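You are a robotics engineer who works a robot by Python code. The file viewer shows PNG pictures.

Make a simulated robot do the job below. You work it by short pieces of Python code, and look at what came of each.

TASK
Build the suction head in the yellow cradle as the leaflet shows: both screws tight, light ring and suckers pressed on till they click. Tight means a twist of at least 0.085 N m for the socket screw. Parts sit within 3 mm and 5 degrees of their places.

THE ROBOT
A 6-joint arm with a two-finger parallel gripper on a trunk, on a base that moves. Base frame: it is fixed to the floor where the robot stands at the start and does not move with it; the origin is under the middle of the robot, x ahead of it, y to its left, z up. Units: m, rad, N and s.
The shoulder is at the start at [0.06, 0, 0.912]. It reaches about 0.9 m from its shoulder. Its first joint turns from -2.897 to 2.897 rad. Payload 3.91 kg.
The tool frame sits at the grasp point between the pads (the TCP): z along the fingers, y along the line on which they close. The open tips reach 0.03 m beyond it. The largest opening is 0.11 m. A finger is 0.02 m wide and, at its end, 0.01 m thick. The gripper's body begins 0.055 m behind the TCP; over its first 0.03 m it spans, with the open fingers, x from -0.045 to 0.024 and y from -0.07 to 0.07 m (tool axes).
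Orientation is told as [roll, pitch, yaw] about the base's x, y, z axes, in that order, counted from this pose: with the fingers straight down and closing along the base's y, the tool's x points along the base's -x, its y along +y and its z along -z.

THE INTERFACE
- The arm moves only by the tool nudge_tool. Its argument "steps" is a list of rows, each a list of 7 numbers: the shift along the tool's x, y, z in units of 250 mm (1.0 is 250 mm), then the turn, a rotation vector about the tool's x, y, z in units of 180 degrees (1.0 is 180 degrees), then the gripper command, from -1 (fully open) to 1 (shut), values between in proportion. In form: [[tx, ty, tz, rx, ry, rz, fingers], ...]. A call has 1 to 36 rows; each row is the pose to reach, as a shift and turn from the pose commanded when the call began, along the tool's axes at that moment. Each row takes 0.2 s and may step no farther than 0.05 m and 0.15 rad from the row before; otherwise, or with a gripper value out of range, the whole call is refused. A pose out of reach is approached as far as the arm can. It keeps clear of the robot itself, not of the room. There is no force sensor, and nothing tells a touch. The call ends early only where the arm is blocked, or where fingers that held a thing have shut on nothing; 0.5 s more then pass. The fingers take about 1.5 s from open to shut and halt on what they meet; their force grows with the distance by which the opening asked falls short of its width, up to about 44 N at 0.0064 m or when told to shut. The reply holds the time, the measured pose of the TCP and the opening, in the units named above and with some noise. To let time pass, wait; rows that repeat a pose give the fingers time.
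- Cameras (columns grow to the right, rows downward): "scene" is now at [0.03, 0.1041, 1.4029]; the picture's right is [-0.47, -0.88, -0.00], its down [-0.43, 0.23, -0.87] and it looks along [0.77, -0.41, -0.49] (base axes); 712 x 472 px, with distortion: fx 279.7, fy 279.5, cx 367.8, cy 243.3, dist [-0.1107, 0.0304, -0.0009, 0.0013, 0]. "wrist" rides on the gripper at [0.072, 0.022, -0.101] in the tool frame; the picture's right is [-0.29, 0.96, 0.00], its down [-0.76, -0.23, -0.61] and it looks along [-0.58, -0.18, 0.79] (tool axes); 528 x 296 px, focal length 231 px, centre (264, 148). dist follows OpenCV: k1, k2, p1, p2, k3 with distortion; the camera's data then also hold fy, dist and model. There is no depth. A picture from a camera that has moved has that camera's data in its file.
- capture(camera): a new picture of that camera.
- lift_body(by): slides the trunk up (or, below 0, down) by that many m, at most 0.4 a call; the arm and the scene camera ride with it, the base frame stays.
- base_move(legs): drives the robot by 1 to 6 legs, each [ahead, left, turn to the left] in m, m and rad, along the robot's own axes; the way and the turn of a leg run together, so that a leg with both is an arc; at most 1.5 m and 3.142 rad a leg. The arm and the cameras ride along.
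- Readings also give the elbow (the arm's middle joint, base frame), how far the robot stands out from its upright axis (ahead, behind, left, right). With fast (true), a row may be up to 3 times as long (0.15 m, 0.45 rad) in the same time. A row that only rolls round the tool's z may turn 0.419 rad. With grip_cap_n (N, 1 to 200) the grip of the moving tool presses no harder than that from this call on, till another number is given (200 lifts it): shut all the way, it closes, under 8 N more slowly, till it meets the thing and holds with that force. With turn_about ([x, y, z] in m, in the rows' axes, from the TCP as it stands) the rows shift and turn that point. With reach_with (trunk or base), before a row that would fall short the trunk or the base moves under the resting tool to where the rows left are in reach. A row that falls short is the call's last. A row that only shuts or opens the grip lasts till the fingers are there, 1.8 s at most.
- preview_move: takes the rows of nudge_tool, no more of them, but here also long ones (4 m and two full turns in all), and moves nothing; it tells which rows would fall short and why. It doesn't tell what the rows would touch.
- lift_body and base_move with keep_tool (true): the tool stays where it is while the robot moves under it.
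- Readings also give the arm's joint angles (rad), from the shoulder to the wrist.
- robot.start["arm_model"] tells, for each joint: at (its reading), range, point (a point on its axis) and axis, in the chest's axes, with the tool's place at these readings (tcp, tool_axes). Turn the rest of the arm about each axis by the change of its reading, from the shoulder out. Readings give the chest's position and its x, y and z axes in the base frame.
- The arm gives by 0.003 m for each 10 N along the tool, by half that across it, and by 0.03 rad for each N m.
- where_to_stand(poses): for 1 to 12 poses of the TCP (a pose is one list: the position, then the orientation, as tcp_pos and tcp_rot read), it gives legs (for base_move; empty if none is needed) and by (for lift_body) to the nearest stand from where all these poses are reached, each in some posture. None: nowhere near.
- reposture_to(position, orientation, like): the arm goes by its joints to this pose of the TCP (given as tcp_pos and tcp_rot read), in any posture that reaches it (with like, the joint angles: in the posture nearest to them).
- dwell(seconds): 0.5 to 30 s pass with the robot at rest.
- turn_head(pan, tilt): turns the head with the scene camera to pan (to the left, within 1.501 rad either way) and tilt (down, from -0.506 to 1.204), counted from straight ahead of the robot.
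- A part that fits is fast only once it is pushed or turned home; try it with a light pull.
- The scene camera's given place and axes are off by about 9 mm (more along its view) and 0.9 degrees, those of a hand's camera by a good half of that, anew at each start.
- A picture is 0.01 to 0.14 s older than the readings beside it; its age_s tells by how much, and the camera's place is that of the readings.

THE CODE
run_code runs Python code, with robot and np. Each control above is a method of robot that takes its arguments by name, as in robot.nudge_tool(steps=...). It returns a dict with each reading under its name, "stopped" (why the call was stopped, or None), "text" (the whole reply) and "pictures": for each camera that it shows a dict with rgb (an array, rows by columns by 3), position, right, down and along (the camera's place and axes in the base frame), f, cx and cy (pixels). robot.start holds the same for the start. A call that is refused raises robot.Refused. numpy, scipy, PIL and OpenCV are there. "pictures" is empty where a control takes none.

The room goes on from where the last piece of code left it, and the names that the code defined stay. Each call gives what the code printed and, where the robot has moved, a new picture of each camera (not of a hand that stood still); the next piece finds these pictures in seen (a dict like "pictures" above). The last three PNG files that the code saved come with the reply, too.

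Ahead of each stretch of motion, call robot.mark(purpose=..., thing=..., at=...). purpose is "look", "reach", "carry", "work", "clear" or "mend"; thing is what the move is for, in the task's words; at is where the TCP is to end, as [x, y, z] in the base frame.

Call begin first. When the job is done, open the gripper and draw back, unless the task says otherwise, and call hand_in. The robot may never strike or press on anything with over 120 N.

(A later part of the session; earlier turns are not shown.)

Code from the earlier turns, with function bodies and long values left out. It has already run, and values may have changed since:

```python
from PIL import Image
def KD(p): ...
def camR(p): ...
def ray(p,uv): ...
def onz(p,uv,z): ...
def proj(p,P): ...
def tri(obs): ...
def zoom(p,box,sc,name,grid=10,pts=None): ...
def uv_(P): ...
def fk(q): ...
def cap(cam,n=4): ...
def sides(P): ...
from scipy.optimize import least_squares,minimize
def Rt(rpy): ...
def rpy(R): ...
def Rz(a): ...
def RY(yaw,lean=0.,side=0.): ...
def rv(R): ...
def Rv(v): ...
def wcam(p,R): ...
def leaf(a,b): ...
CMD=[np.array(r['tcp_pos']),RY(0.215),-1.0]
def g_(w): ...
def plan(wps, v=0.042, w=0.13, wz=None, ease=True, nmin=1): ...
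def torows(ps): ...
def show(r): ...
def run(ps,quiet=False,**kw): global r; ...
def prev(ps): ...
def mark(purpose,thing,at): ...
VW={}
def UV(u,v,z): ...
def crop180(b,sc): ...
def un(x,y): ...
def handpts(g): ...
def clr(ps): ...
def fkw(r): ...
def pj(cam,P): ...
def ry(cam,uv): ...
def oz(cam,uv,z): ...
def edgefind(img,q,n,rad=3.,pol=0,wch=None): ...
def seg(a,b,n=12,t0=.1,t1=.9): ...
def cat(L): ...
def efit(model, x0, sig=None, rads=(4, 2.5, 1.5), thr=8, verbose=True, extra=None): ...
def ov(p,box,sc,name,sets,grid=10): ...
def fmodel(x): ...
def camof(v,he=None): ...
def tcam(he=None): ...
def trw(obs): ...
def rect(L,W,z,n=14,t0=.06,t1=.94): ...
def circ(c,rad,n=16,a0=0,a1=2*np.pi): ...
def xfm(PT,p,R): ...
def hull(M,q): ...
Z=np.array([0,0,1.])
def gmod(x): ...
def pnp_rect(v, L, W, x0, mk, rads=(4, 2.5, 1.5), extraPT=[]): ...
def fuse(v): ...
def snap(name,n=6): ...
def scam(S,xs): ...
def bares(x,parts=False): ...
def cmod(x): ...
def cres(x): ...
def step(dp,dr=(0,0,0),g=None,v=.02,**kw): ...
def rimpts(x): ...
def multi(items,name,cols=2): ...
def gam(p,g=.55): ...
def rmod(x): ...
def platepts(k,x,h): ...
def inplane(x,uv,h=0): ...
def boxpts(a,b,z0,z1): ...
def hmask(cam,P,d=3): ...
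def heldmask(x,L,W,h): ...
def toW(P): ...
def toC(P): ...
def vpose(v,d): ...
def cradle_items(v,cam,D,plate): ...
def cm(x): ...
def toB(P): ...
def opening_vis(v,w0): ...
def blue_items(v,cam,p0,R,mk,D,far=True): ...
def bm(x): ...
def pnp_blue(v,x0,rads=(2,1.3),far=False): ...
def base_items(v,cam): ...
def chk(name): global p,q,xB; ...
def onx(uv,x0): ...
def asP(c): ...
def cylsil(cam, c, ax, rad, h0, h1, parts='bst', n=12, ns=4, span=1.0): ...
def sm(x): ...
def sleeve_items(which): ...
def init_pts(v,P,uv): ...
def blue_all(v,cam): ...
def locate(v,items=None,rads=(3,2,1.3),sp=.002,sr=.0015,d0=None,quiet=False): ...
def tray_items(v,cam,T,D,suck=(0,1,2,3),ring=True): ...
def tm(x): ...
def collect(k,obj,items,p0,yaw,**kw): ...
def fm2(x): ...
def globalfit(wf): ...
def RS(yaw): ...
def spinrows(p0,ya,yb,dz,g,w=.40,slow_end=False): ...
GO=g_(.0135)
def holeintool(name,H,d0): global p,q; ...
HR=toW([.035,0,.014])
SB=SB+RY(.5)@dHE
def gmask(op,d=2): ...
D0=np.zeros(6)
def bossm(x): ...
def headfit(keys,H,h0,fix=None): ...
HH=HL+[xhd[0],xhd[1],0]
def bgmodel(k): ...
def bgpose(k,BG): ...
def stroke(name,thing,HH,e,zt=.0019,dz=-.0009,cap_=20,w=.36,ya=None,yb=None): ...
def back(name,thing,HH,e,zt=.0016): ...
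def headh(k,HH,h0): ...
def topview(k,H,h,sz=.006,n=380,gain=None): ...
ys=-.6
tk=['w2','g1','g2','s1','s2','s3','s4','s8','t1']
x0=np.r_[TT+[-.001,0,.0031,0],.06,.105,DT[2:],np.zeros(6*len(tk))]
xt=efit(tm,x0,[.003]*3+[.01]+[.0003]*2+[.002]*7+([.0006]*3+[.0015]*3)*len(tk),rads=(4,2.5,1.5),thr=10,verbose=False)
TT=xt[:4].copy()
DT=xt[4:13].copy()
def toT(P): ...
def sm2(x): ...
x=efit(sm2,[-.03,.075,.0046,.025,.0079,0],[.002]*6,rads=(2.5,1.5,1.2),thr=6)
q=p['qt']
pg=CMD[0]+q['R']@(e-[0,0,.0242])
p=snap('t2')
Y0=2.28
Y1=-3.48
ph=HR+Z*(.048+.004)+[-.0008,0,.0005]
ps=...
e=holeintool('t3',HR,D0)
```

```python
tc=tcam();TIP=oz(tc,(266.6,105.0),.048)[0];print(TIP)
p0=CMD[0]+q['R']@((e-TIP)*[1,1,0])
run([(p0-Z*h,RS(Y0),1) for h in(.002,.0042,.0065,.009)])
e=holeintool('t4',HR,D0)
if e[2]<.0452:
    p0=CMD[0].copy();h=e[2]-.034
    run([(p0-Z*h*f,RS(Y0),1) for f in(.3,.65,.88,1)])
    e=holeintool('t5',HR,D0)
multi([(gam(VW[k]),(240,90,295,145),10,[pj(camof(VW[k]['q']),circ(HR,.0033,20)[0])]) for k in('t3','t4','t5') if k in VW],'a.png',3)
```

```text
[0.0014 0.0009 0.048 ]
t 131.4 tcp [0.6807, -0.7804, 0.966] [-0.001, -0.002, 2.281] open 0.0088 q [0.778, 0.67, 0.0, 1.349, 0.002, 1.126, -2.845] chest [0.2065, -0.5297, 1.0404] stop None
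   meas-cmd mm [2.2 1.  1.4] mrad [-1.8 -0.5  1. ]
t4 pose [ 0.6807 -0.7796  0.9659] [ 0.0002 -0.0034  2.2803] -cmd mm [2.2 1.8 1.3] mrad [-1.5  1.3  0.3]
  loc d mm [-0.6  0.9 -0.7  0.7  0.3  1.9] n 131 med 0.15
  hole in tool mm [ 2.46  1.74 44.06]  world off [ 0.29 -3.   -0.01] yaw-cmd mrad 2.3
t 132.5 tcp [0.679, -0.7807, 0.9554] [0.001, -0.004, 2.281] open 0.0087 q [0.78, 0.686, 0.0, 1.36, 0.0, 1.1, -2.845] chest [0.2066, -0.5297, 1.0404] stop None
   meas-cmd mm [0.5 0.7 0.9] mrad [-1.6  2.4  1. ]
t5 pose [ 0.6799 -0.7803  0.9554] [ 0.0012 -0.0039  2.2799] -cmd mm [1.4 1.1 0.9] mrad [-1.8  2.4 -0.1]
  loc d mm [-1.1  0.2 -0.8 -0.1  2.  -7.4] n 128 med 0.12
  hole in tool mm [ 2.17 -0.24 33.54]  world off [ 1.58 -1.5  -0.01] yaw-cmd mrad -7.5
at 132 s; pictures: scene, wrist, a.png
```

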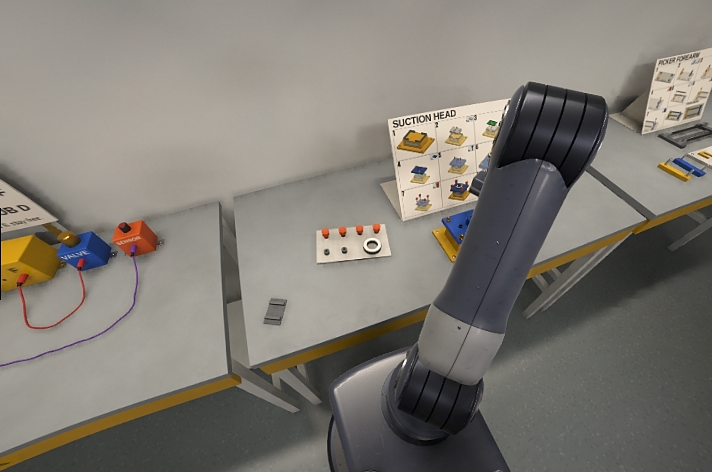

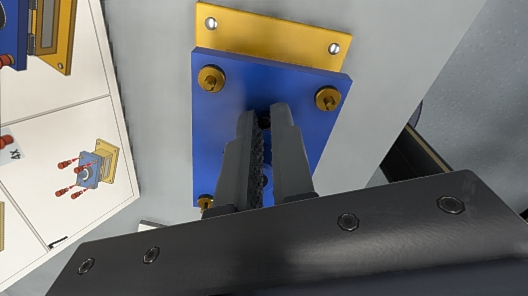

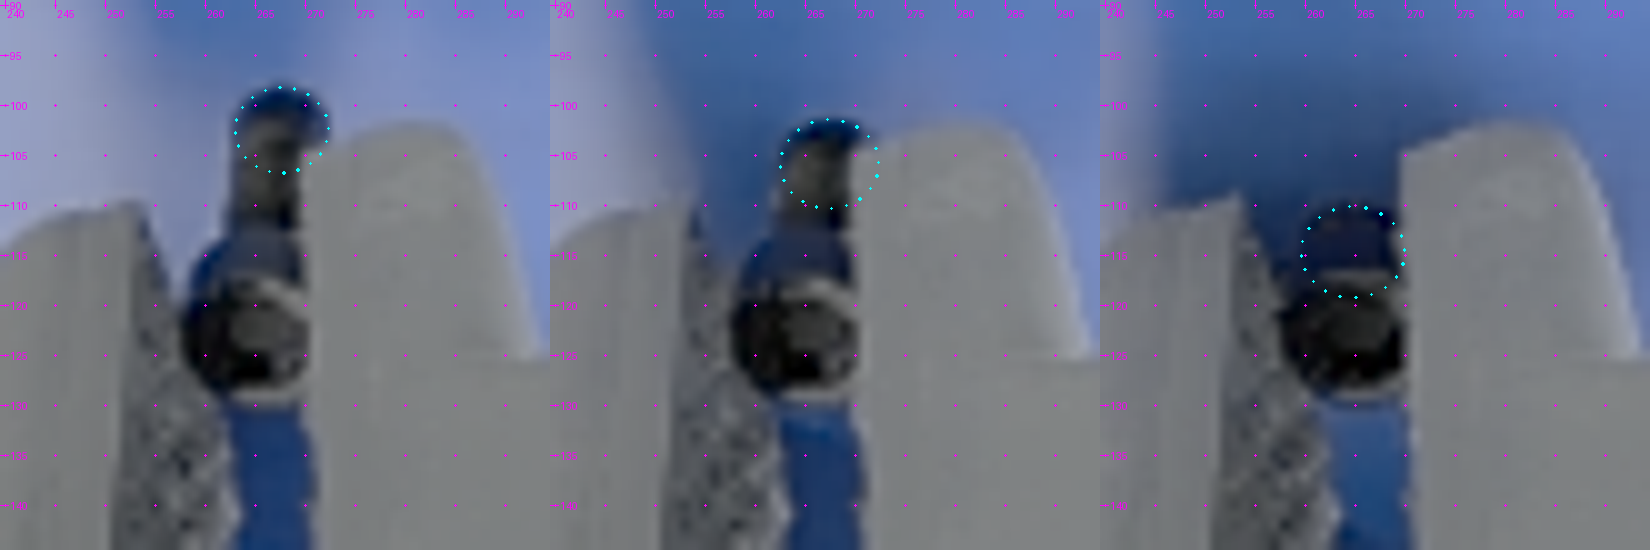

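```python
def faredge(k):
    v=VW[k];e,st=edgefind(v['f32'],np.array([[u,130.] for u in(264,265,266,267)]),np.tile([0,1.],(4,1)),4.,wch=(0,0,1));return np.round(e[:,1],2)
BG2=bgmodel('t5')
for k in('t3','t4','t5'):bgpose(k,BG2);print(faredge(k))
p0=CMD[0].copy();mark('work','second screw',p0-Z*.004)
run([(p0-Z*h,RS(Y0),1) for h in(.002,.004)])
e=holeintool('t6',HR,D0);bgpose('t6',BG2);print(faredge('t6'))
multi([(gam(VW[k]),(240,90,295,145),10,[pj(camof(VW[k]['q']),circ(HR,.0033,20)[0])]) for k in('t5','t6') if k in VW],'a.png',2)
```

```text
t3 bg pose-cmd mm [1.9  0.55 0.95] mrad [ 0.61 -0.26 -0.34] n 3685 med 0.10 q7 -2.847
[128.41 128.39 128.38 128.38]
t4 bg pose-cmd mm [2.03 1.94 1.41] mrad [-0.33  0.05 -0.29] n 3718 med 0.09 q7 -2.845
[128.41 128.39 128.39 128.39]
t5 bg pose-cmd mm [1.41 1.06 0.9 ] mrad [-1.85  2.44 -0.11] n 3808 med 0.00 q7 -2.845
[128.45 128.44 128.41 128.27]
t 133.0 tcp [0.6796, -0.7814, 0.9537] [-0.001, -0.002, 2.281] open 0.0087 q [0.782, 0.688, 0.0, 1.36, 0.002, 1.096, -2.847] chest [0.2063, -0.5295, 1.0405] stop None
   meas-cmd mm [ 1.1 -0.   3.2] mrad [-1.8 -0.5  1. ]
t6 pose [ 0.6803 -0.7807  0.9545] [-0.0006 -0.0021  2.2799] -cmd mm [1.8 0.7 3.9] mrad [-2.  -0.  -0.1]
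  loc d mm [-1.5  0.2 -0.8  0.7  1.4 -8.1] n 123 med 0.14
  hole in tool mm [ 1.8  -0.43 32.53]  world off [ 1.49 -1.1  -0.01] yaw-cmd mrad -8.2
t6 bg pose-cmd mm [1.48 0.68 3.92] mrad [-1.11  0.7  -0.61] n 3786 med 0.06 q7 -2.847
[128.45 128.43 128.39 130.54]
at 133 s; pictures: scene, wrist, a.png
```

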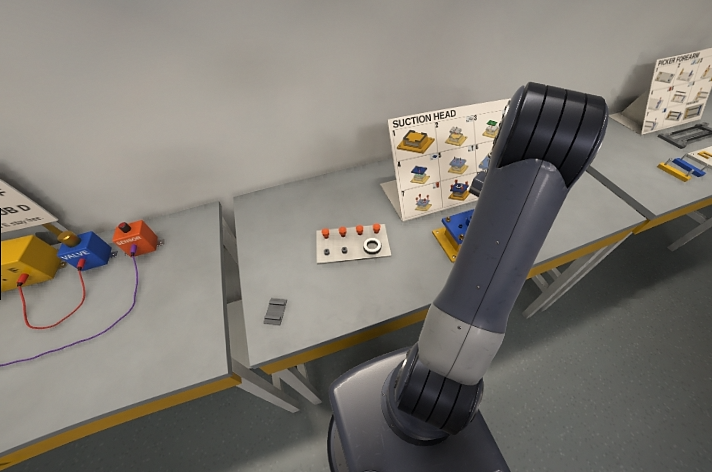

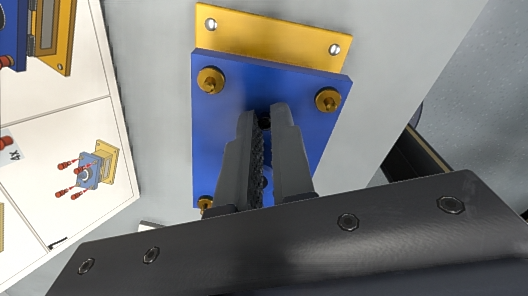

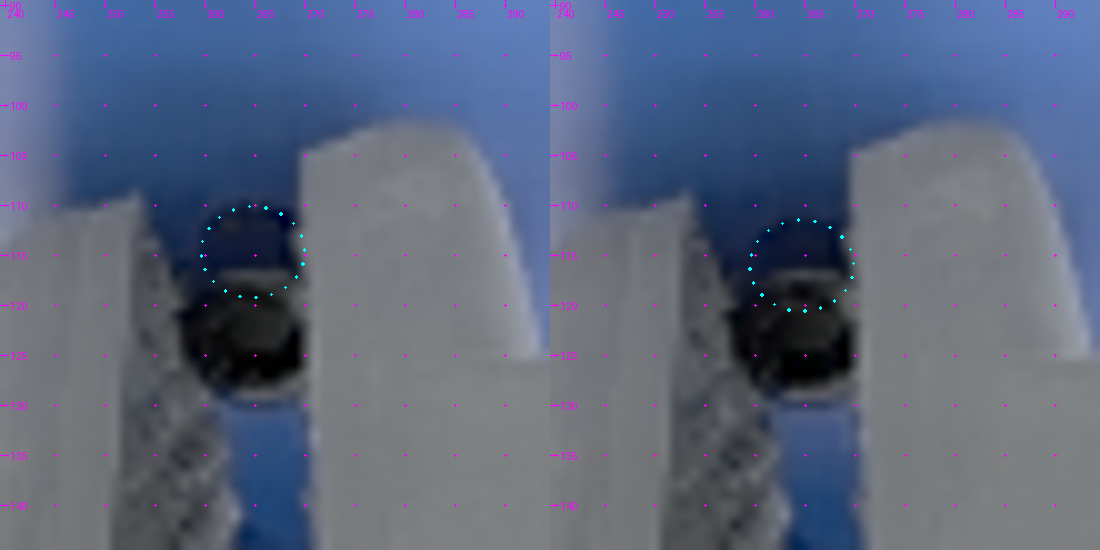

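```python
os_=np.array([.0014,-.0003,0]);PA=CMD[0]+Z*.0016
ps=[(PA,RS(Y0),1)]+[(a+RS(Y0)@os_-R@os_,R,g) for a,R,g in spinrows(PA,Y0,Y1,-.0005,1,w=.36)]
mark('work','second screw',ps[-1][0])
try: run(ps,grip_cap_n=20)
except robot.Refused as ex: print('refused',ex)
else:
    e=holeintool('t7',HR,D0);print(faredge('t7'))
    ov(p,(100,0,440,230),4,'b.png',[p['pts']],20)
    multi([(gam(VW[k]),(240,90,295,145),10,[pj(camof(VW[k]['q']),circ(HR,.0033,20)[0])]) for k in('t6','t7') if k in VW],'a.png',2)
```

```text
t 137.0 tcp [0.6795, -0.7828, 0.9532] [0.001, 0.002, 2.798] open 0.0087 q [0.782, 0.686, 0.0, 1.367, -0.002, 1.086, 2.918] chest [0.2065, -0.5297, 1.0404] stop None
   meas-cmd mm [ 1.3 -0.7  1.6] mrad [-5.6 -2.5 -5.2]
t7 pose [ 0.6795 -0.7818  0.9532] [0.0026 0.0028 2.7976] -cmd mm [1.2 0.3 1.6] mrad [-7.4 -2.7 -5.5]
  loc d mm [-1.3  0.7 -0.7  2.8  2.5 -1.4] n 157 med 0.09
  hole in tool mm [ 2.09 -0.38 31.39]  world off [ 2.1  -0.35 -0.  ] yaw-cmd mrad -6.9
[130.5  130.54 130.55 130.51]
at 137 s; pictures: scene, wrist, b.png, a.png
```

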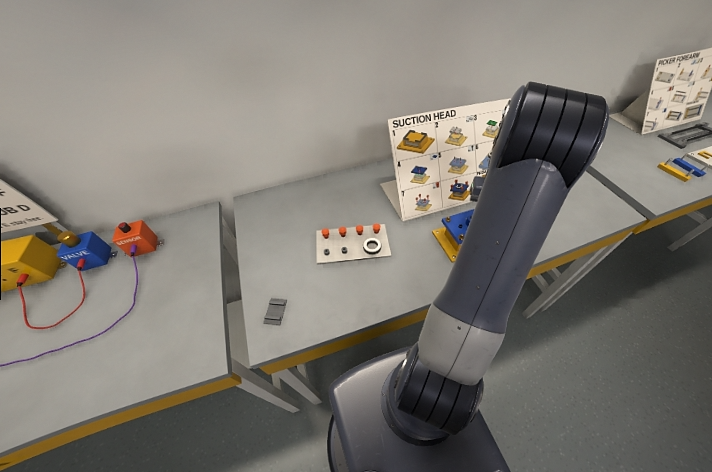

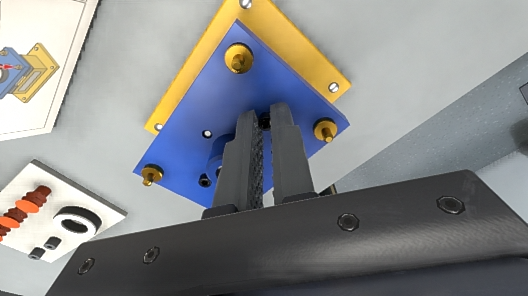

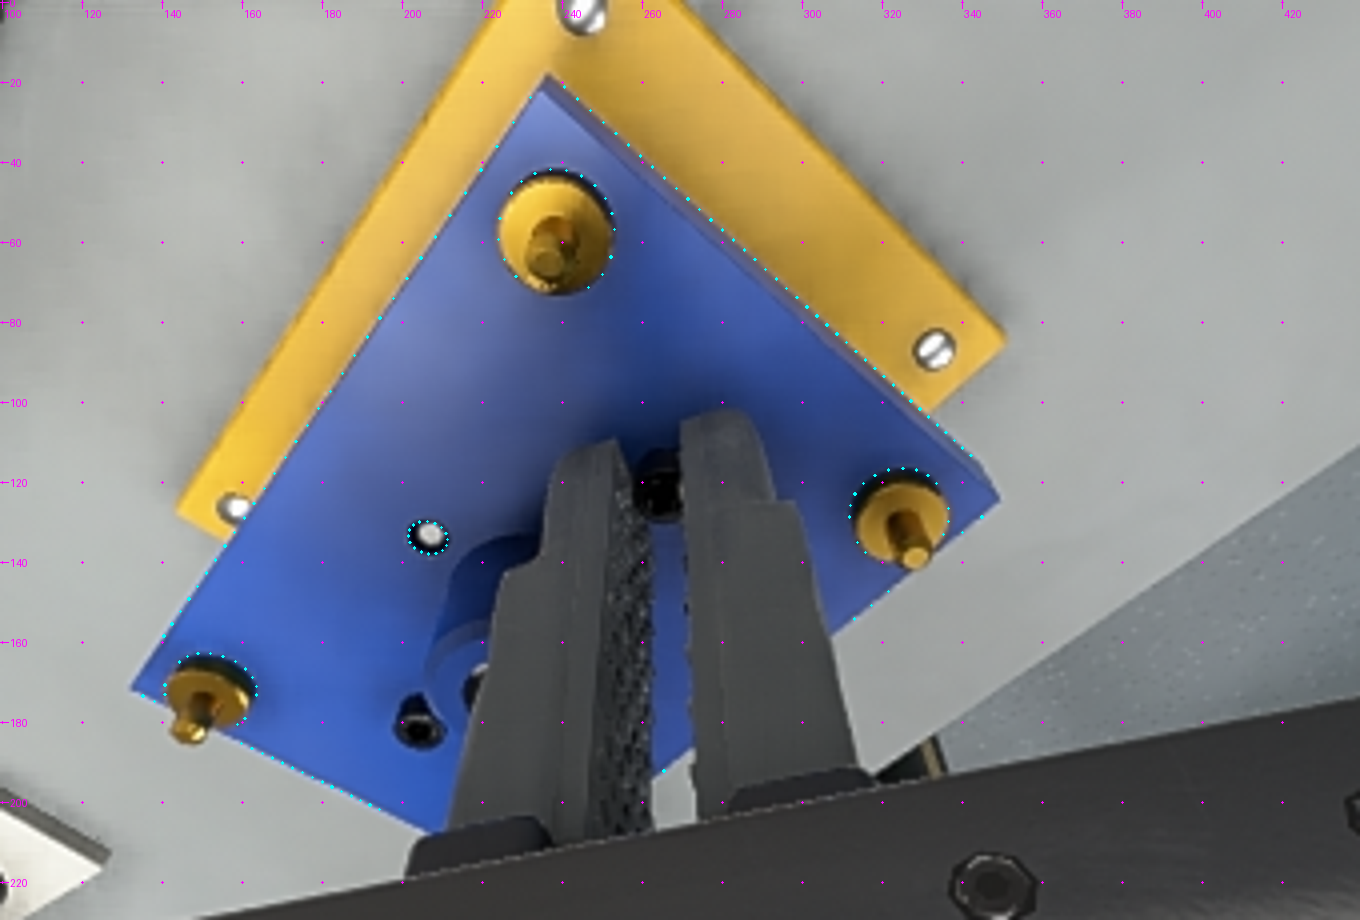

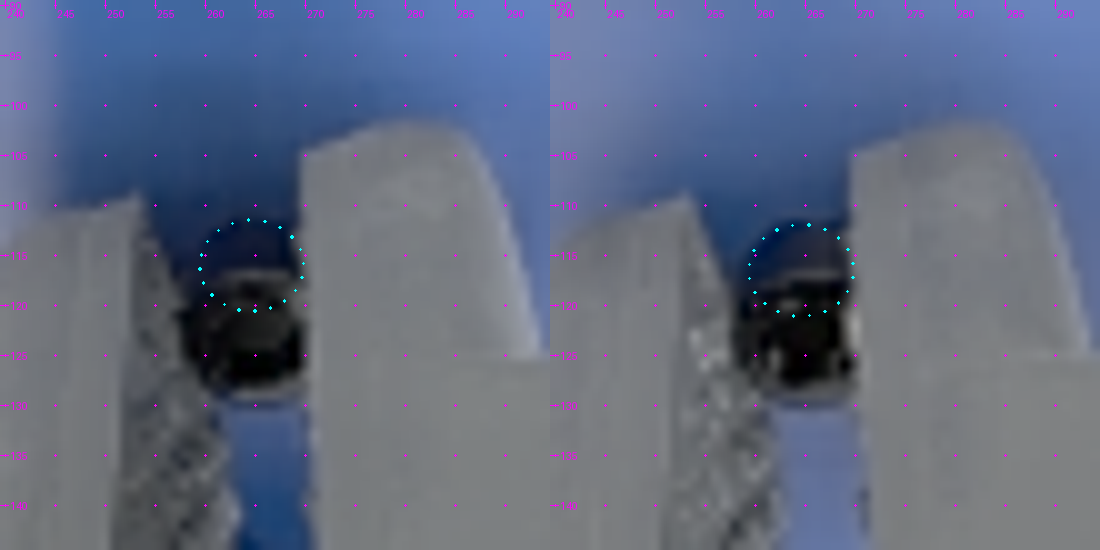

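```python
HH2=HR.copy();p0=CMD[0]+q['R']@(e*[.9,.9,0])+Z*.0022
mark('work','second screw',p0)
run([(CMD[0]+Z*.0015,RS(Y1),GO),(p0,RS(Y1+.1),GO)]+spinrows(p0,Y1+.1,Y0,0,GO))
e=holeintool('t8',HH2,D0);x,m=headfit(['t8'],HR,.0089,[0,0,0,.0046,.0068])
multi([(gam(a[0]),(235,85,305,145),11,[pj(a[1],a[2])]) for a in m],'a.png')
if np.linalg.norm(e[:2])<.0016 and .007<x[2]<.0098:
    e=stroke('t9','second screw',HH2,e,zt=.0024)
```

```text
t 140.9 tcp [0.6816, -0.7819, 0.9524] [0.004, -0.002, 2.281] open 0.0136 q [0.78, 0.691, 0.0, 1.353, -0.005, 1.1, -2.843] chest [0.2066, -0.5296, 1.0404] stop None
   meas-cmd mm [ 1.5  0.5 -1.4] mrad [-5.1  3.3  1. ]
t8 pose [ 0.6821 -0.7819  0.9541] [ 0.0054 -0.0015  2.2804] -cmd mm [2.  0.5 0.3] mrad [-6.4  4.1  0.5]
  loc d mm [-1.5  0.5 -0.2  0.8  1.  -6.1] n 114 med 0.09
  hole in tool mm [-0.08  0.15 32.84]  world off [-0.17 -0.03  0.  ] yaw-cmd mrad -5.7
  head [-0.01 -0.    6.    4.57  4.1 ]
at 141 s; pictures: scene, wrist, a.png
```

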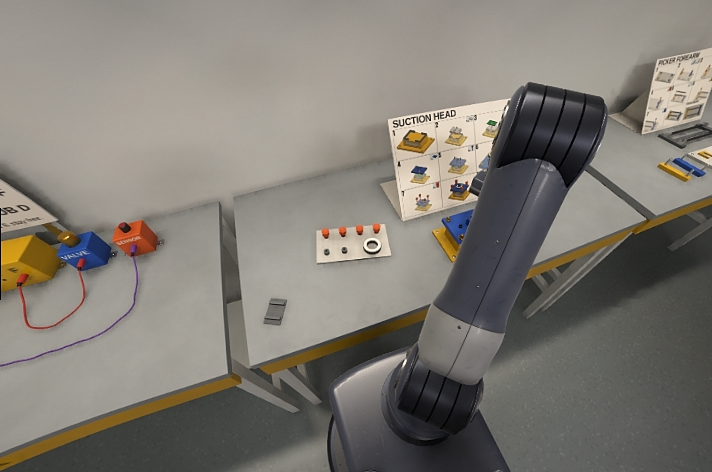

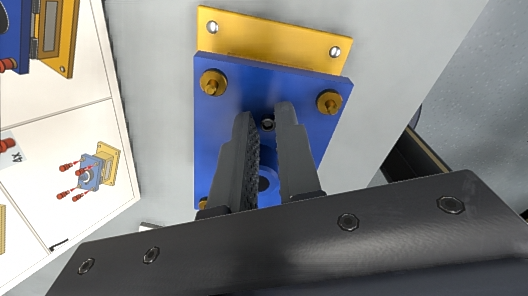

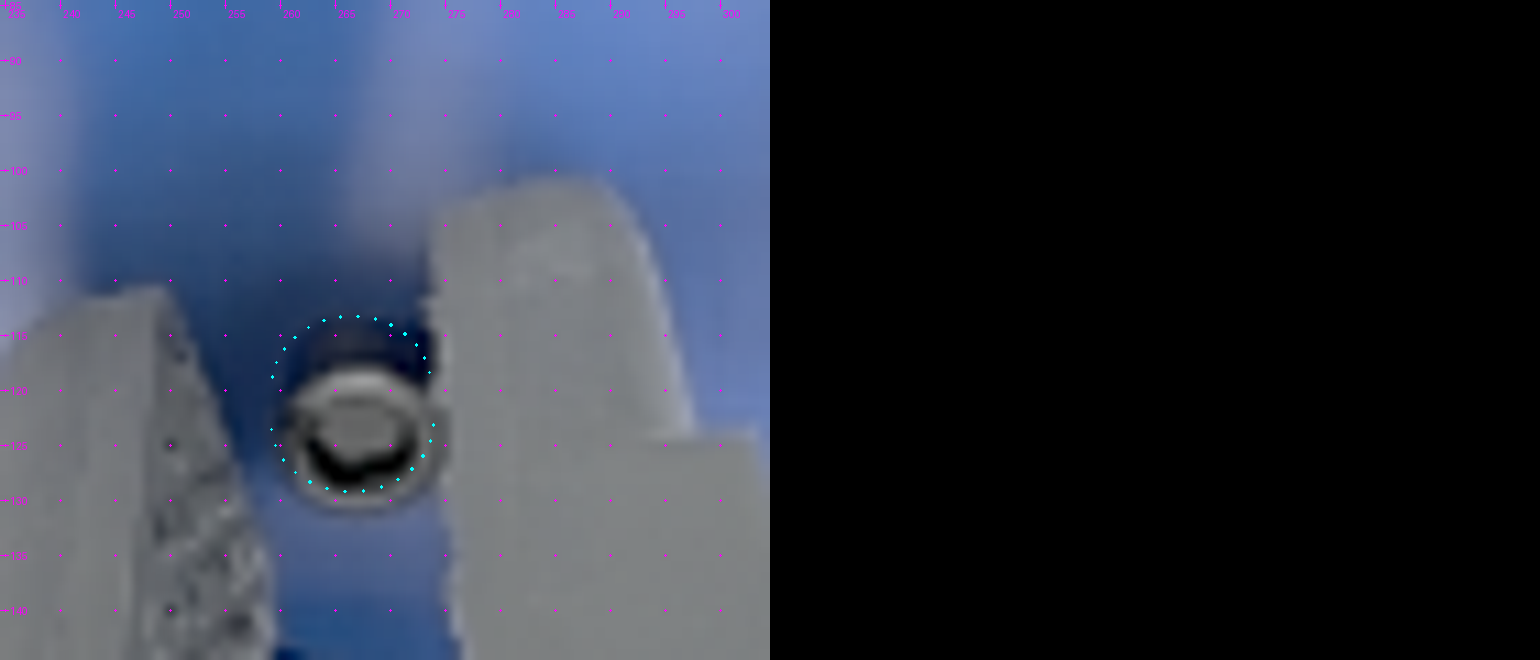

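```python
def headh(k,HH,h0):
    v=VW[k];c=camof(v['q']);P,T=cylsil(c,HH,Z,.0046,0,h0,'t',15);P=P[5:10];u=pj(c,P);du=(pj(c,P+Z*.001)-u)[:,1]
    e,st=edgefind(v['f32'],u,np.tile([0,1.],(5,1)),2.5,wch=(-1,0,1));return np.round(h0*1e3+np.median((e-u)[:,1]/du),2)
print([(k,headh(k,HH,h)) for k,h in(('s11',.0088),('s13',.0079),('s16',.007),('s18',.006),('s15',.007),('s17',.006),('s19',.0058),('s20',.0058),('s21',.0058),('s22',.0058))])
print('h',headh('t8',HH2,.0089))
e=stroke('t9','second screw',HH2,e,zt=.0026);print('h',headh('t9',HH2,.008))
e=back('t10','second screw',HH2,e,zt=.0022);print('h',headh('t10',HH2,.008))
if np.linalg.norm(e[:2])<.0018:
    e=stroke('t11','second screw',HH2,e,zt=.0022);print('h',headh('t11',HH2,.007))
    e=back('t12','second screw',HH2,e,zt=.002);print('h',headh('t12',HH2,.007))
    if np.linalg.norm(e[:2])<.0018:
        e=stroke('t13','second screw',HH2,e,zt=.002);print('h',headh('t13',HH2,.006))
        e=back('t14','second screw',HH2,e,zt=.0015);print('h',headh('t14',HH2,.006))
Image.fromarray(np.hstack([topview(k,HH2,h) for k,h in(('t8',.0089),('t10',.008),('t12',.007),('t14',.0061)) if k in VW])).save('b.png')
```

```text
[('s11', np.float64(8.54)), ('s13', np.float64(7.73)), ('s16', np.float64(6.65)), ('s18', np.float64(5.53)), ('s15', np.float64(6.89)), ('s17', np.float64(6.04)), ('s19', np.float64(6.04)), ('s20', np.float64(5.78)), ('s21', np.float64(5.67)), ('s22', np.float64(5.52))]
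h 8.48
t 145.4 tcp [0.6811, -0.7832, 0.9527] [0.0, 0.0, 2.802] open 0.009 q [0.782, 0.693, 0.0, 1.356, 0.0, 1.094, 2.915] chest [0.2067, -0.5299, 1.0404] stop None
   meas-cmd mm [ 1.1 -0.8 -0.1] mrad [-4.  -1.  -1.2]
t9 pose [ 0.6813 -0.7825  0.9528] [-0.0005 -0.0008  2.8009] -cmd mm [ 1.3 -0.1  0. ] mrad [-3.3 -0.4 -2.3]
  loc d mm [-0.7  0.5 -0.6  1.1  1.8  2.1] n 157 med 0.10
  hole in tool mm [-0.43 -0.33 31.06]  world off [-0.29  0.46  0.  ] yaw-cmd mrad -0.2
h 7.65
t 149.6 tcp [0.6811, -0.7815, 0.9536] [-0.002, 0.002, 2.279] open 0.0138 q [0.782, 0.689, 0.0, 1.36, 0.002, 1.091, -2.848] chest [0.2066, -0.5296, 1.0404] stop None
   meas-cmd mm [ 1.3  0.6 -0.3] mrad [-4.2 -3.8 -1. ]
t10 pose [ 0.6813 -0.7818  0.9538] [-0.0019  0.0026  2.279 ] -cmd mm [ 1.5  0.4 -0.1] mrad [-4.8 -4.2 -1. ]
  loc d mm [-0.3  0.5 -0.3  3.   0.3 -1.6] n 117 med 0.11
  hole in tool mm [-0.31  0.83 32.38]  world off [-0.83 -0.3  -0.  ] yaw-cmd mrad -2.6
h 7.39
t 154.2 tcp [0.6801, -0.7826, 0.9531] [-0.002, 0.004, 2.8] open 0.0084 q [0.784, 0.688, 0.0, 1.361, 0.003, 1.089, 2.913] chest [0.2067, -0.5297, 1.0404] stop None
   meas-cmd mm [ 0.8 -0.3  0.3] mrad [-3.5 -5.4 -3.2]
t11 pose [ 0.6808 -0.782   0.9531] [-0.0017  0.0042  2.7996] -cmd mm [1.4 0.3 0.2] mrad [-3.8 -5.5 -3.6]
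  loc d mm [-0.9  0.2 -0.5  2.5  4.8 -2.7] n 161 med 0.10
  hole in tool mm [ 0.26 -0.3  31.44]  world off [0.34 0.2  0.  ] yaw-cmd mrad -6.4
h 6.61
t 158.2 tcp [0.6791, -0.7819, 0.9529] [-0.004, 0.0, 2.284] open 0.0138 q [0.782, 0.691, 0.0, 1.356, 0.002, 1.094, -2.85] chest [0.2066, -0.5296, 1.0404] stop None
   meas-cmd mm [-0.4  0.3 -0.5] mrad [-1.4 -4.   4. ]
t12 pose [ 0.6812 -0.7813  0.954 ] [-0.0028 -0.0005  2.2822] -cmd mm [1.7 0.9 0.5] mrad [-1.8 -2.8  2.2]
  loc d mm [-0.6  0.1 -1.   1.7  1.  -4.9] n 118 med 0.08
  hole in tool mm [ 0.13  0.55 31.83]  world off [-0.33 -0.46 -0.  ] yaw-cmd mrad -2.7
h 6.74
t 162.6 tcp [0.6787, -0.7824, 0.9526] [0.0, -0.005, 2.798] open 0.0093 q [0.782, 0.693, 0.0, 1.354, 0.0, 1.098, 2.916] chest [0.2065, -0.5298, 1.0404] stop None
   meas-cmd mm [-0.6  0.1 -0. ] mrad [-2.3  3.7 -5.2]
t13 pose [ 0.6806 -0.7821  0.9534] [-0.0002 -0.0039  2.7987] -cmd mm [1.3 0.4 0.8] mrad [-2.5  2.7 -4.5]
  loc d mm [-0.9  0.4 -0.9  1.9  2.4 -3.3] n 161 med 0.10
  hole in tool mm [ 0.69 -0.31 31.41]  world off [ 0.76  0.06 -0.  ] yaw-cmd mrad -7.7
h 5.74
t 166.6 tcp [0.6815, -0.7824, 0.9515] [-0.001, -0.002, 2.283] open 0.0134 q [0.782, 0.693, 0.0, 1.358, 0.002, 1.091, -2.85] chest [0.2066, -0.5296, 1.0404] stop None
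   meas-cmd mm [ 1.7  0.  -1.2] mrad [-1.8 -0.5  3. ]
t14 pose [ 0.6815 -0.7818  0.9517] [-0.0011 -0.0009  2.2822] -cmd mm [ 1.7  0.7 -1. ] mrad [-2.6 -1.2  2.2]
  loc d mm [-1.2  0.5  0.1  0.4  0.9 -5.1] n 114 med 0.09
  hole in tool mm [ 0.24  0.2  30.75]  world off [ 0.   -0.31 -0.  ] yaw-cmd mrad -2.9
h 5.77
at 167 s; pictures: scene, wrist, b.png
```

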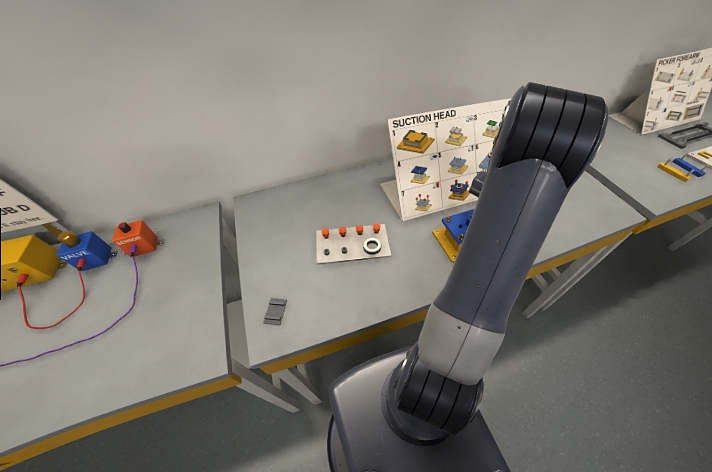

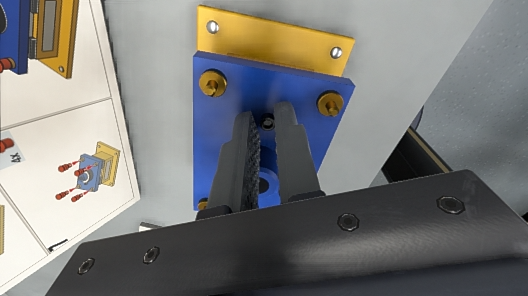

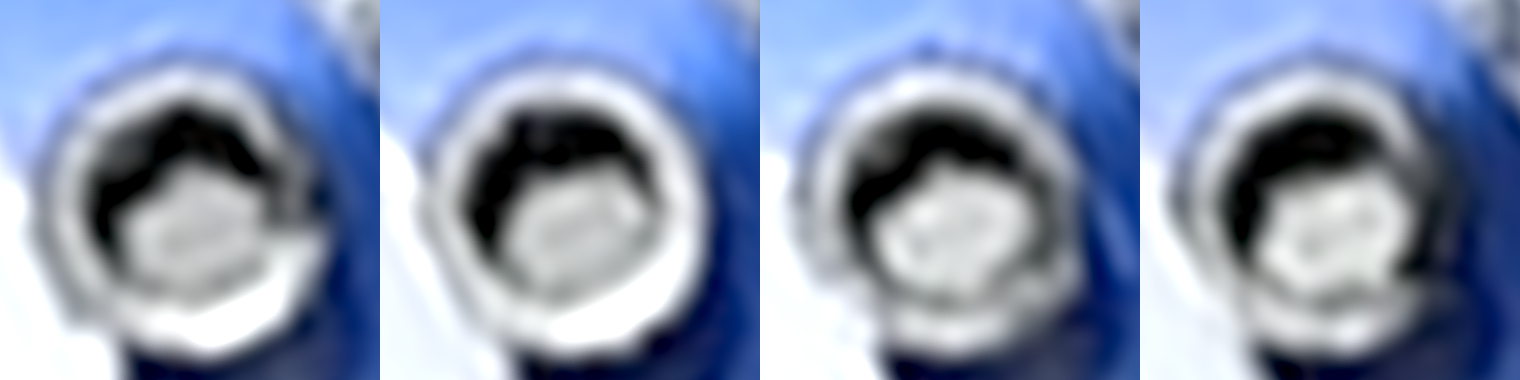

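```python
YE=Y0-3.665
e=stroke('t15','second screw',HH2,e,zt=.0014,dz=-.0002,cap_=44,w=.22,yb=YE);print('h',headh('t15',HH2,.0058))
mark('clear','second screw',CMD[0]+Z*.04)
run([(CMD[0],RS(YE),GO)])
e=holeintool('t16',HH2,D0);print('h',headh('t16',HH2,.0058))
Image.fromarray(np.hstack([topview(k,HH2,h) for k,h in(('t14',.0061),('t15',.006),('t16',.006))]+[topview('t16',HH,.006)])).save('b.png')
zoom(gam(p,.7),(140,0,380,200),6,'a.png',0)
```

```text
t 171.1 tcp [0.68, -0.7827, 0.9526] [0.0, 0.001, -1.386] open 0.0082 q [0.782, 0.691, 0.0, 1.36, 0.0, 1.091, 0.82] chest [0.2064, -0.5299, 1.0404] stop None
   meas-cmd mm [ 0.2 -0.1 -0.4] mrad [-3.  -0.8 -1. ]
t15 pose [ 0.6808 -0.7818  0.9525] [-0.      0.0014 -1.3879] -cmd mm [ 1.   0.9 -0.6] mrad [-2.6 -0.7 -2.9]
  loc d mm [-0.9 -0.9 -0.7 -0.7 -0.1 -2.5] n 93 med 0.19
  hole in tool mm [ 1.05  0.59 30.74]  world off [0.4  1.14 0.  ] yaw-cmd mrad -5.4
h 6.54
t 171.8 tcp [0.6816, -0.7824, 0.9532] [-0.002, 0.001, -1.388] open 0.0133 q [0.78, 0.691, 0.0, 1.356, 0.0, 1.094, 0.824] chest [0.2066, -0.5296, 1.0404] stop None
   meas-cmd mm [1.8 0.2 0.2] mrad [-3.4  1.2 -3. ]
t16 pose [ 0.6821 -0.7817  0.9535] [-0.0009  0.001  -1.3893] -cmd mm [2.3 0.9 0.4] mrad [-3.2  0.1 -4.3]
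  loc d mm [-1.2 -0.3 -0.4 -0.9  1.2 -5.8] n 89 med 0.13
  hole in tool mm [ 0.57 -0.48 31.99]  world off [-0.57  0.47  0.  ] yaw-cmd mrad -10.1
h 6.49
at 172 s; pictures: scene, wrist, b.png, a.png
```

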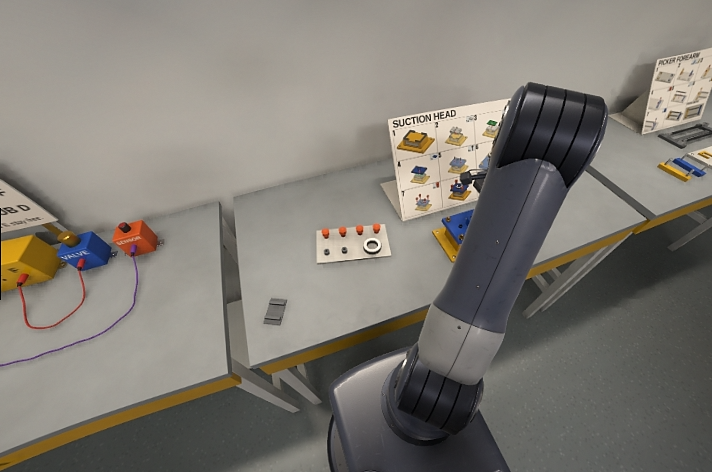

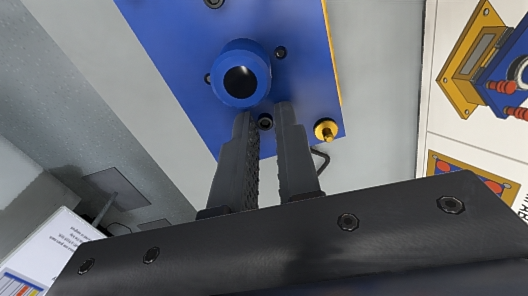

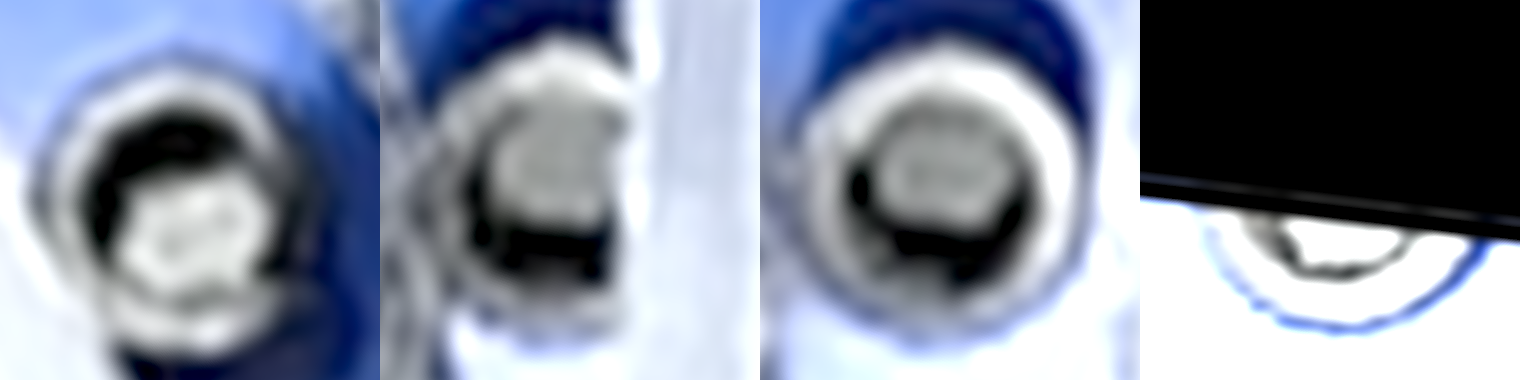

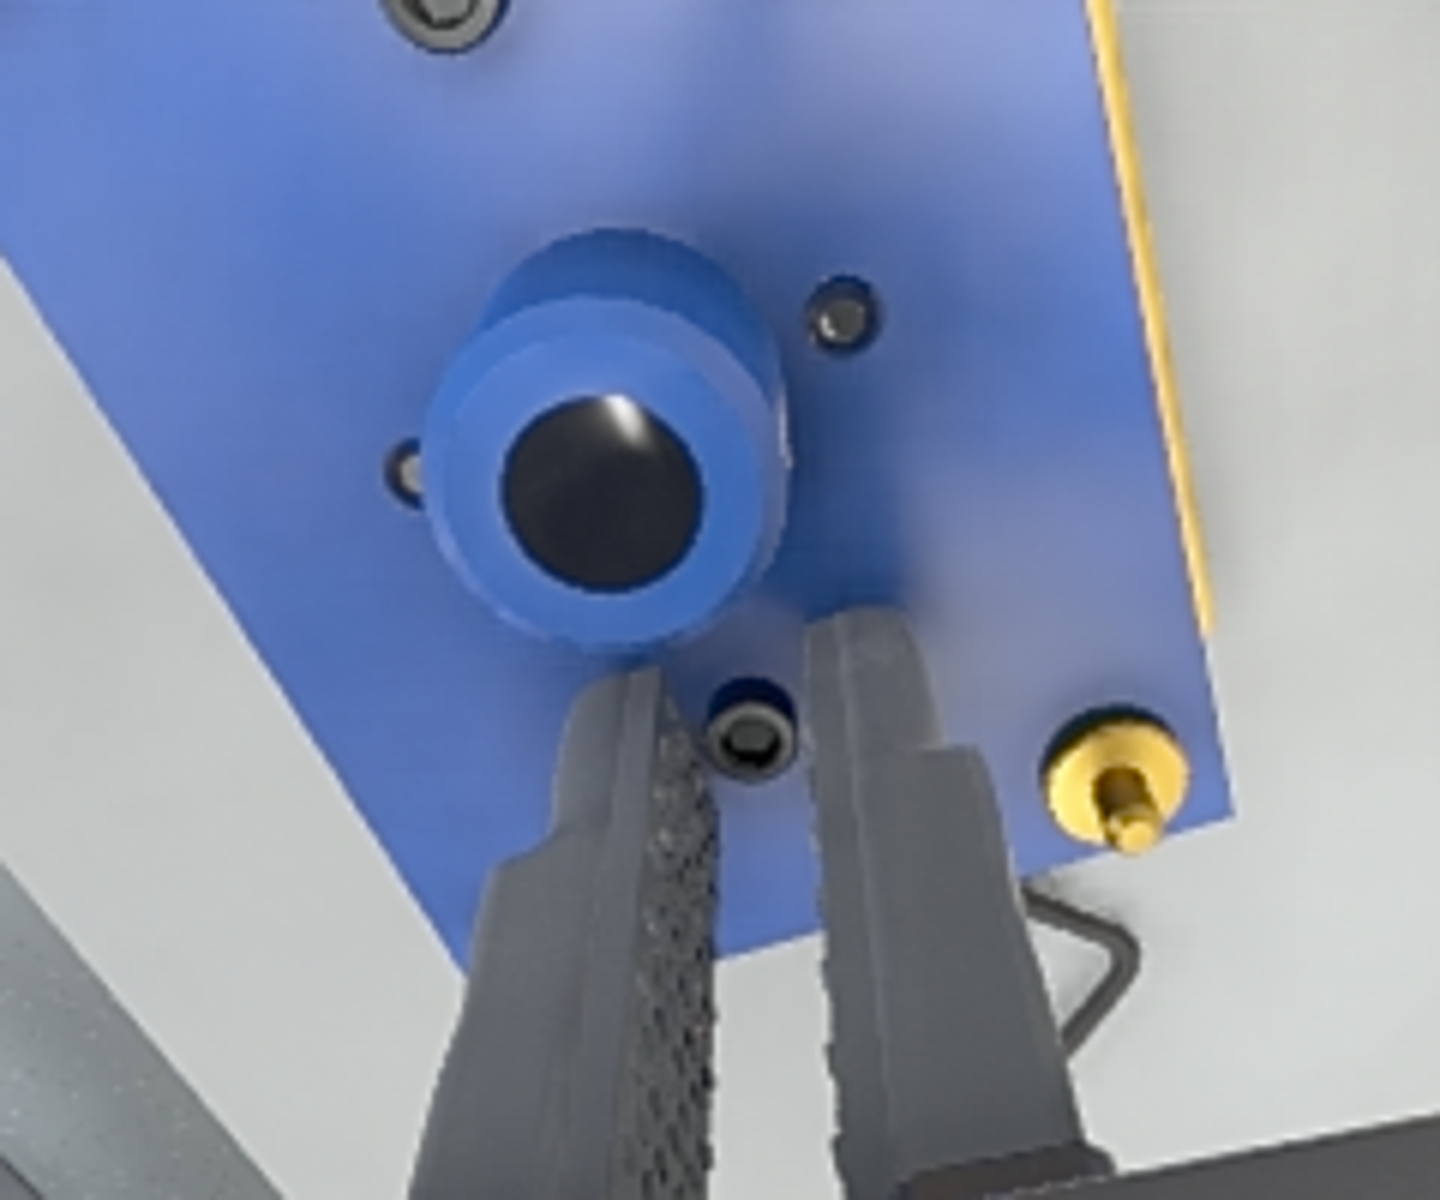

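```python
def quarter(name,thing,HH,y,dp=(0,0,0)):
    p0=CMD[0]+dp;mark('work',thing,p0)
    run(spinrows(p0,y,y+1.571,0,GO)+[(p0,RS(y+1.571),1)]+spinrows(p0,y+1.571,y,0,1,w=.2),grip_cap_n=44)
    holeintool(name+'c',HH,D0)
    run([(p0,RS(y),GO)])
    return holeintool(name,HH,D0)
e=quarter('t17','second screw',HH2,YE,np.array([0,.0004,-.0002]));print('h',headh('t17',HH2,.0062))
Image.fromarray(np.hstack([topview(k,HH2,.006) for k in('t15','t17c','t16','t17')])).save('b.png')
```

```text
t 175.7 tcp [0.6815, -0.781, 0.9538] [-0.004, -0.001, -1.385] open 0.0079 q [0.778, 0.689, 0.0, 1.36, -0.007, 1.094, 0.826] chest [0.2063, -0.5297, 1.0404] stop None
   meas-cmd mm [1.7 1.2 1. ] mrad [-5.7  2.7  0. ]
t17c pose [ 0.681  -0.7809  0.9538] [-0.005  -0.0019 -1.3866] -cmd mm [1.2 1.4 1. ] mrad [-6.8  3.5 -1.6]
  loc d mm [-1.4 -0.2 -0.6 -1.4 -2.3 -5.6] n 87 med 0.15
  hole in tool mm [-0.45  0.62 32.09]  world off [ 0.69 -0.33 -0.  ] yaw-cmd mrad -7.2
t 176.2 tcp [0.6812, -0.7819, 0.9518] [0.005, 0.003, -1.389] open 0.0135 q [0.784, 0.689, 0.0, 1.361, 0.007, 1.089, 0.817] chest [0.2066, -0.5296, 1.0404] stop None
   meas-cmd mm [ 1.4  0.3 -1. ] mrad [-0.1 -5.4 -4. ]
t17 pose [ 0.6812 -0.7811  0.9528] [ 0.0053  0.0037 -1.3892] -cmd mm [ 1.4  1.1 -0. ] mrad [ 0.6 -5.6 -4.3]
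  loc d mm [-0.8 -0.7 -0.6  0.2  1.5 -3.5] n 89 med 0.18
  hole in tool mm [ 0.23 -0.18 31.14]  world off [-0.22  0.19  0.  ] yaw-cmd mrad -7.8
h 6.42
at 176 s; pictures: scene, wrist, b.png
```

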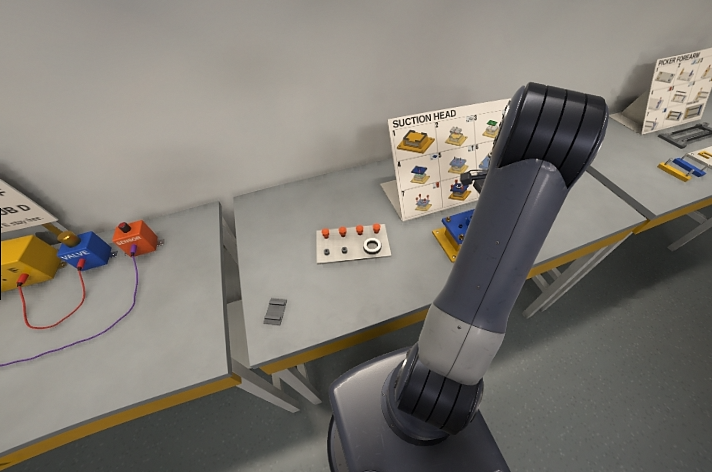

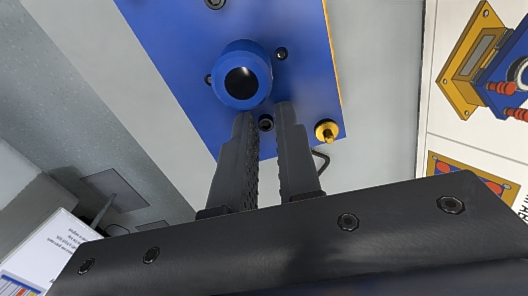

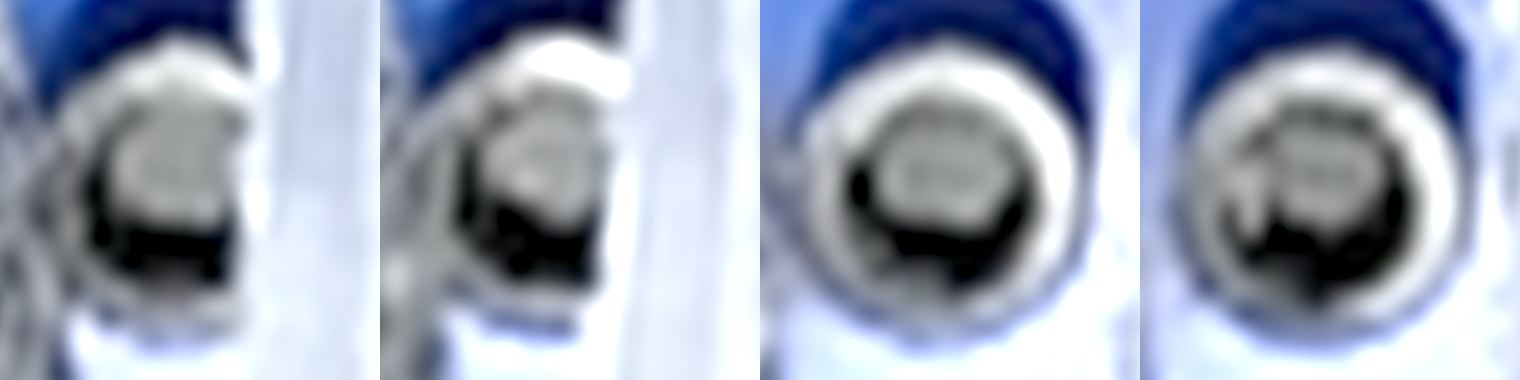

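```python
from scipy.ndimage import gaussian_filter
def hexfit(k,HH,h,ret=False):
    v=VW[k];c=camof(v['q']);u0=pj(c,HH+Z*h)[0];x0,y0=np.round(u0).astype(int)-9;n=19;SS=4
    img=v['f32'][y0:y0+n,x0:x0+n,0];g=(np.arange(n*SS)+.5)/SS-.5;U,V=np.meshgrid(g+x0,g+y0);d=ry(c,np.c_[U.ravel(),V.ravel()])
    def at(z): return (c[0]+d*((HH[2]+z-c[0][2])/d[:,2])[:,None]-HH)[:,:2]*1e3
    T=at(h);dT=at(h-.001)-T;ds=lambda a:gaussian_filter(a.reshape(n*SS,n*SS),1.2).reshape(n,SS,n,SS).mean((1,3))
    def hexd(P,a): return np.max([abs(P@[np.cos(a+np.pi/6+i*np.pi/3),np.sin(a+np.pi/6+i*np.pi/3)]) for i in range(3)],0)
    sg=lambda t:1/(1+np.exp(-np.clip(t/.06,-30,30)));fm=gmask(v['r']['opening'],1)[y0:y0+n,x0:x0+n]==0
    def res(x,W):
        top=sg(x[3]-hexd(T-x[1:3],x[0]));fl=sg(x[3]-hexd(T+dT*x[4]-x[1:3],x[0]))
        A=np.stack([ds(1-top),ds(top*fl),ds(top*(1-fl))],-1)[W];co=np.linalg.lstsq(A,img[W],rcond=None)[0];return np.r_[A@co-img[W],(x[3]-2.6)*100,(x[4]-3.3)*20]
    best=None
    for a in np.radians([0,20,40]):
        x=np.r_[a,0,0,2.6,3.3]
        for it in range(2):
            W=(ds(np.linalg.norm(T-x[1:3],axis=1))<3.5)&fm;so=least_squares(res,x,args=(W,),loss='soft_l1',f_scale=5,x_scale=[.1,.2,.2,.1,.3]);x=so.x
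        if best is None or so.cost/W.sum()<best[0]:best=(so.cost/W.sum(),x)
    x=best[1];vd=dT[len(dT)//2+n*SS//2];print(k,'vertex angle %.1f'%(np.degrees(x[0])%60),'centre',np.round(x[1:3],2),'size',np.round(x[3:],2),'cost %.1f'%best[0],'implied h %.2f'%(h*1e3+x[1:3]@vd/(vd@vd)));return x
for k,h in(('t8',.0089),('t10',.008),('t12',.007),('t14',.0061),('t15',.006),('t16',.006),('t17c',.006),('t17',.006)):hexfit(k,HH2,h)
for k,h in(('s10',.0088),('s11',.0088),('s13',.0079),('s15',.007),('s16',.007),('s17',.006),('s18',.006),('s19',.006),('s20',.006),('s21',.006),('s22',.006)):hexfit(k,HH,h)
```

```text
t8 vertex angle 32.2 centre [-0.25 -0.43] size [2.72 3.37] cost 12.0 implied h 8.45
t10 vertex angle 6.7 centre [-0.29 -0.41] size [2.91 3.63] cost 14.5 implied h 7.59
t12 vertex angle 42.6 centre [-0.35 -0.45] size [2.64 3.14] cost 11.2 implied h 6.57
t14 vertex angle 12.1 centre [-0.37 -0.46] size [2.72 3.36] cost 11.7 implied h 5.68
t15 vertex angle 52.1 centre [-0.62 -0.41] size [2.65 3.42] cost 9.5 implied h 6.77
t16 vertex angle 51.2 centre [-0.35 -0.32] size [2.91 3.71] cost 16.0 implied h 6.60
t17c vertex angle 40.0 centre [-0.64 -0.38] size [2.63 3.75] cost 16.1 implied h 6.70
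t17 vertex angle 32.4 centre [-0.39 -0.51] size [2.94 3.88] cost 20.1 implied h 6.90
s10 vertex angle 46.5 centre [ 0.1  -0.13] size [2.63 3.72] cost 11.2 implied h 9.06
s11 vertex angle 44.4 centre [ 0.29 -0.33] size [3.12 3.68] cost 17.1 implied h 8.11
s13 vertex angle 23.2 centre [ 0.17 -0.22] size [2.61 3.27] cost 14.1 implied h 7.47
s15 vertex angle 10.2 centre [0.23 0.07] size [2.8 3.3] cost 6.4 implied h 6.73
s16 vertex angle 47.0 centre [ 0.02 -0.27] size [2.62 3.27] cost 9.7 implied h 6.61
s17 vertex angle 17.1 centre [0.33 0.08] size [2.69 3.3 ] cost 4.9 implied h 5.60
s18 vertex angle 23.7 centre [ 0.09 -0.19] size [2.62 3.23] cost 10.7 implied h 5.65
s19 vertex angle 7.2 centre [0.52 0.19] size [2.64 3.31] cost 8.4 implied h 5.41
s20 vertex angle 5.5 centre [ 0.35 -0.26] size [2.82 3.31] cost 8.7 implied h 5.30
s21 vertex angle 5.9 centre [ 0.43 -0.09] size [2.66 3.3 ] cost 7.0 implied h 5.33
s22 vertex angle 25.9 centre [ 0.54 -0.24] size [2.65 3.27] cost 7.9 implied h 5.03
at 176 s; pictures: none, as the robot has not moved
```

```python
p0=CMD[0].copy();mark('work','second screw',p0)
VW['t17']['f32']=cap('wrist',20)['f32']
run([(p0,RS(YE),1)],grip_cap_n=44);e=holeintool('t18',HH2,D0);p['f32']=cap('wrist',20)['f32']
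run([(p0,RS(YE-a),1) for a in(.08,.2,.33,.45,.524)]);e=holeintool('t19',HH2,D0);p['f32']=cap('wrist',20)['f32']
Image.fromarray(np.hstack([topview(k,HH2,.006) for k in('t16','t17','t18','t19')])).save('b.png')
def hi(v): return dict(v,rgb=(255*np.clip(v['f32']/70,0,1)**.7).astype(np.uint8))
multi([(hi(VW[k]),(252,108,280,136),18) for k in('t15','t18','t19')],'a.png',3)
for k in('t17','t18','t19'):hexfit(k,HH2,.006)
```

```text
t 176.8 tcp [0.6801, -0.7819, 0.9538] [0.003, 0.003, -1.391] open 0.0078 q [0.784, 0.689, 0.0, 1.361, 0.005, 1.091, 0.819] chest [0.2063, -0.5297, 1.0405] stop None
   meas-cmd mm [0.3 0.3 1. ] mrad [-0.5 -3.4 -6. ]
t18 pose [ 0.6803 -0.7817  0.9534] [ 0.0026  0.0035 -1.3907] -cmd mm [0.5 0.5 0.6] mrad [-0.1 -2.9 -5.7]
  loc d mm [-0.5 -0.3 -0.9  0.2  1.  -7.4] n 91 med 0.16
  hole in tool mm [ 0.26  0.5  31.45]  world off [0.44 0.35 0.  ] yaw-cmd mrad -13.1
t 178.2 tcp [0.6805, -0.7818, 0.9542] [0.002, -0.003, -1.908] open 0.0084 q [0.78, 0.689, 0.0, 1.361, -0.002, 1.089, 1.342] chest [0.2063, -0.5297, 1.0404] stop None
   meas-cmd mm [0.7 0.4 1.4] mrad [-7.5 -1.9  1. ]
t19 pose [ 0.6809 -0.7811  0.9539] [ 0.0017 -0.0016 -1.9071] -cmd mm [1.1 1.1 1. ] mrad [-6.  -2.   1.9]
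  loc d mm [-0.9 -0.7 -1.1 -0.7  3.6 -2. ] n 120 med 0.17
  hole in tool mm [ 0.46  0.16 31.71]  world off [ 0.3   0.38 -0.  ] yaw-cmd mrad -0.1
t17 vertex angle 28.7 centre [-0.32 -0.81] size [2.61 3.84] cost 18.8 implied h 7.38
t18 vertex angle 39.5 centre [-0.46 -0.5 ] size [2.61 3.48] cost 7.9 implied h 6.90
t19 vertex angle 38.6 centre [-0.39 -0.13] size [2.6  3.34] cost 3.5 implied h 6.54
at 178 s; pictures: scene, wrist, b.png, a.png
```

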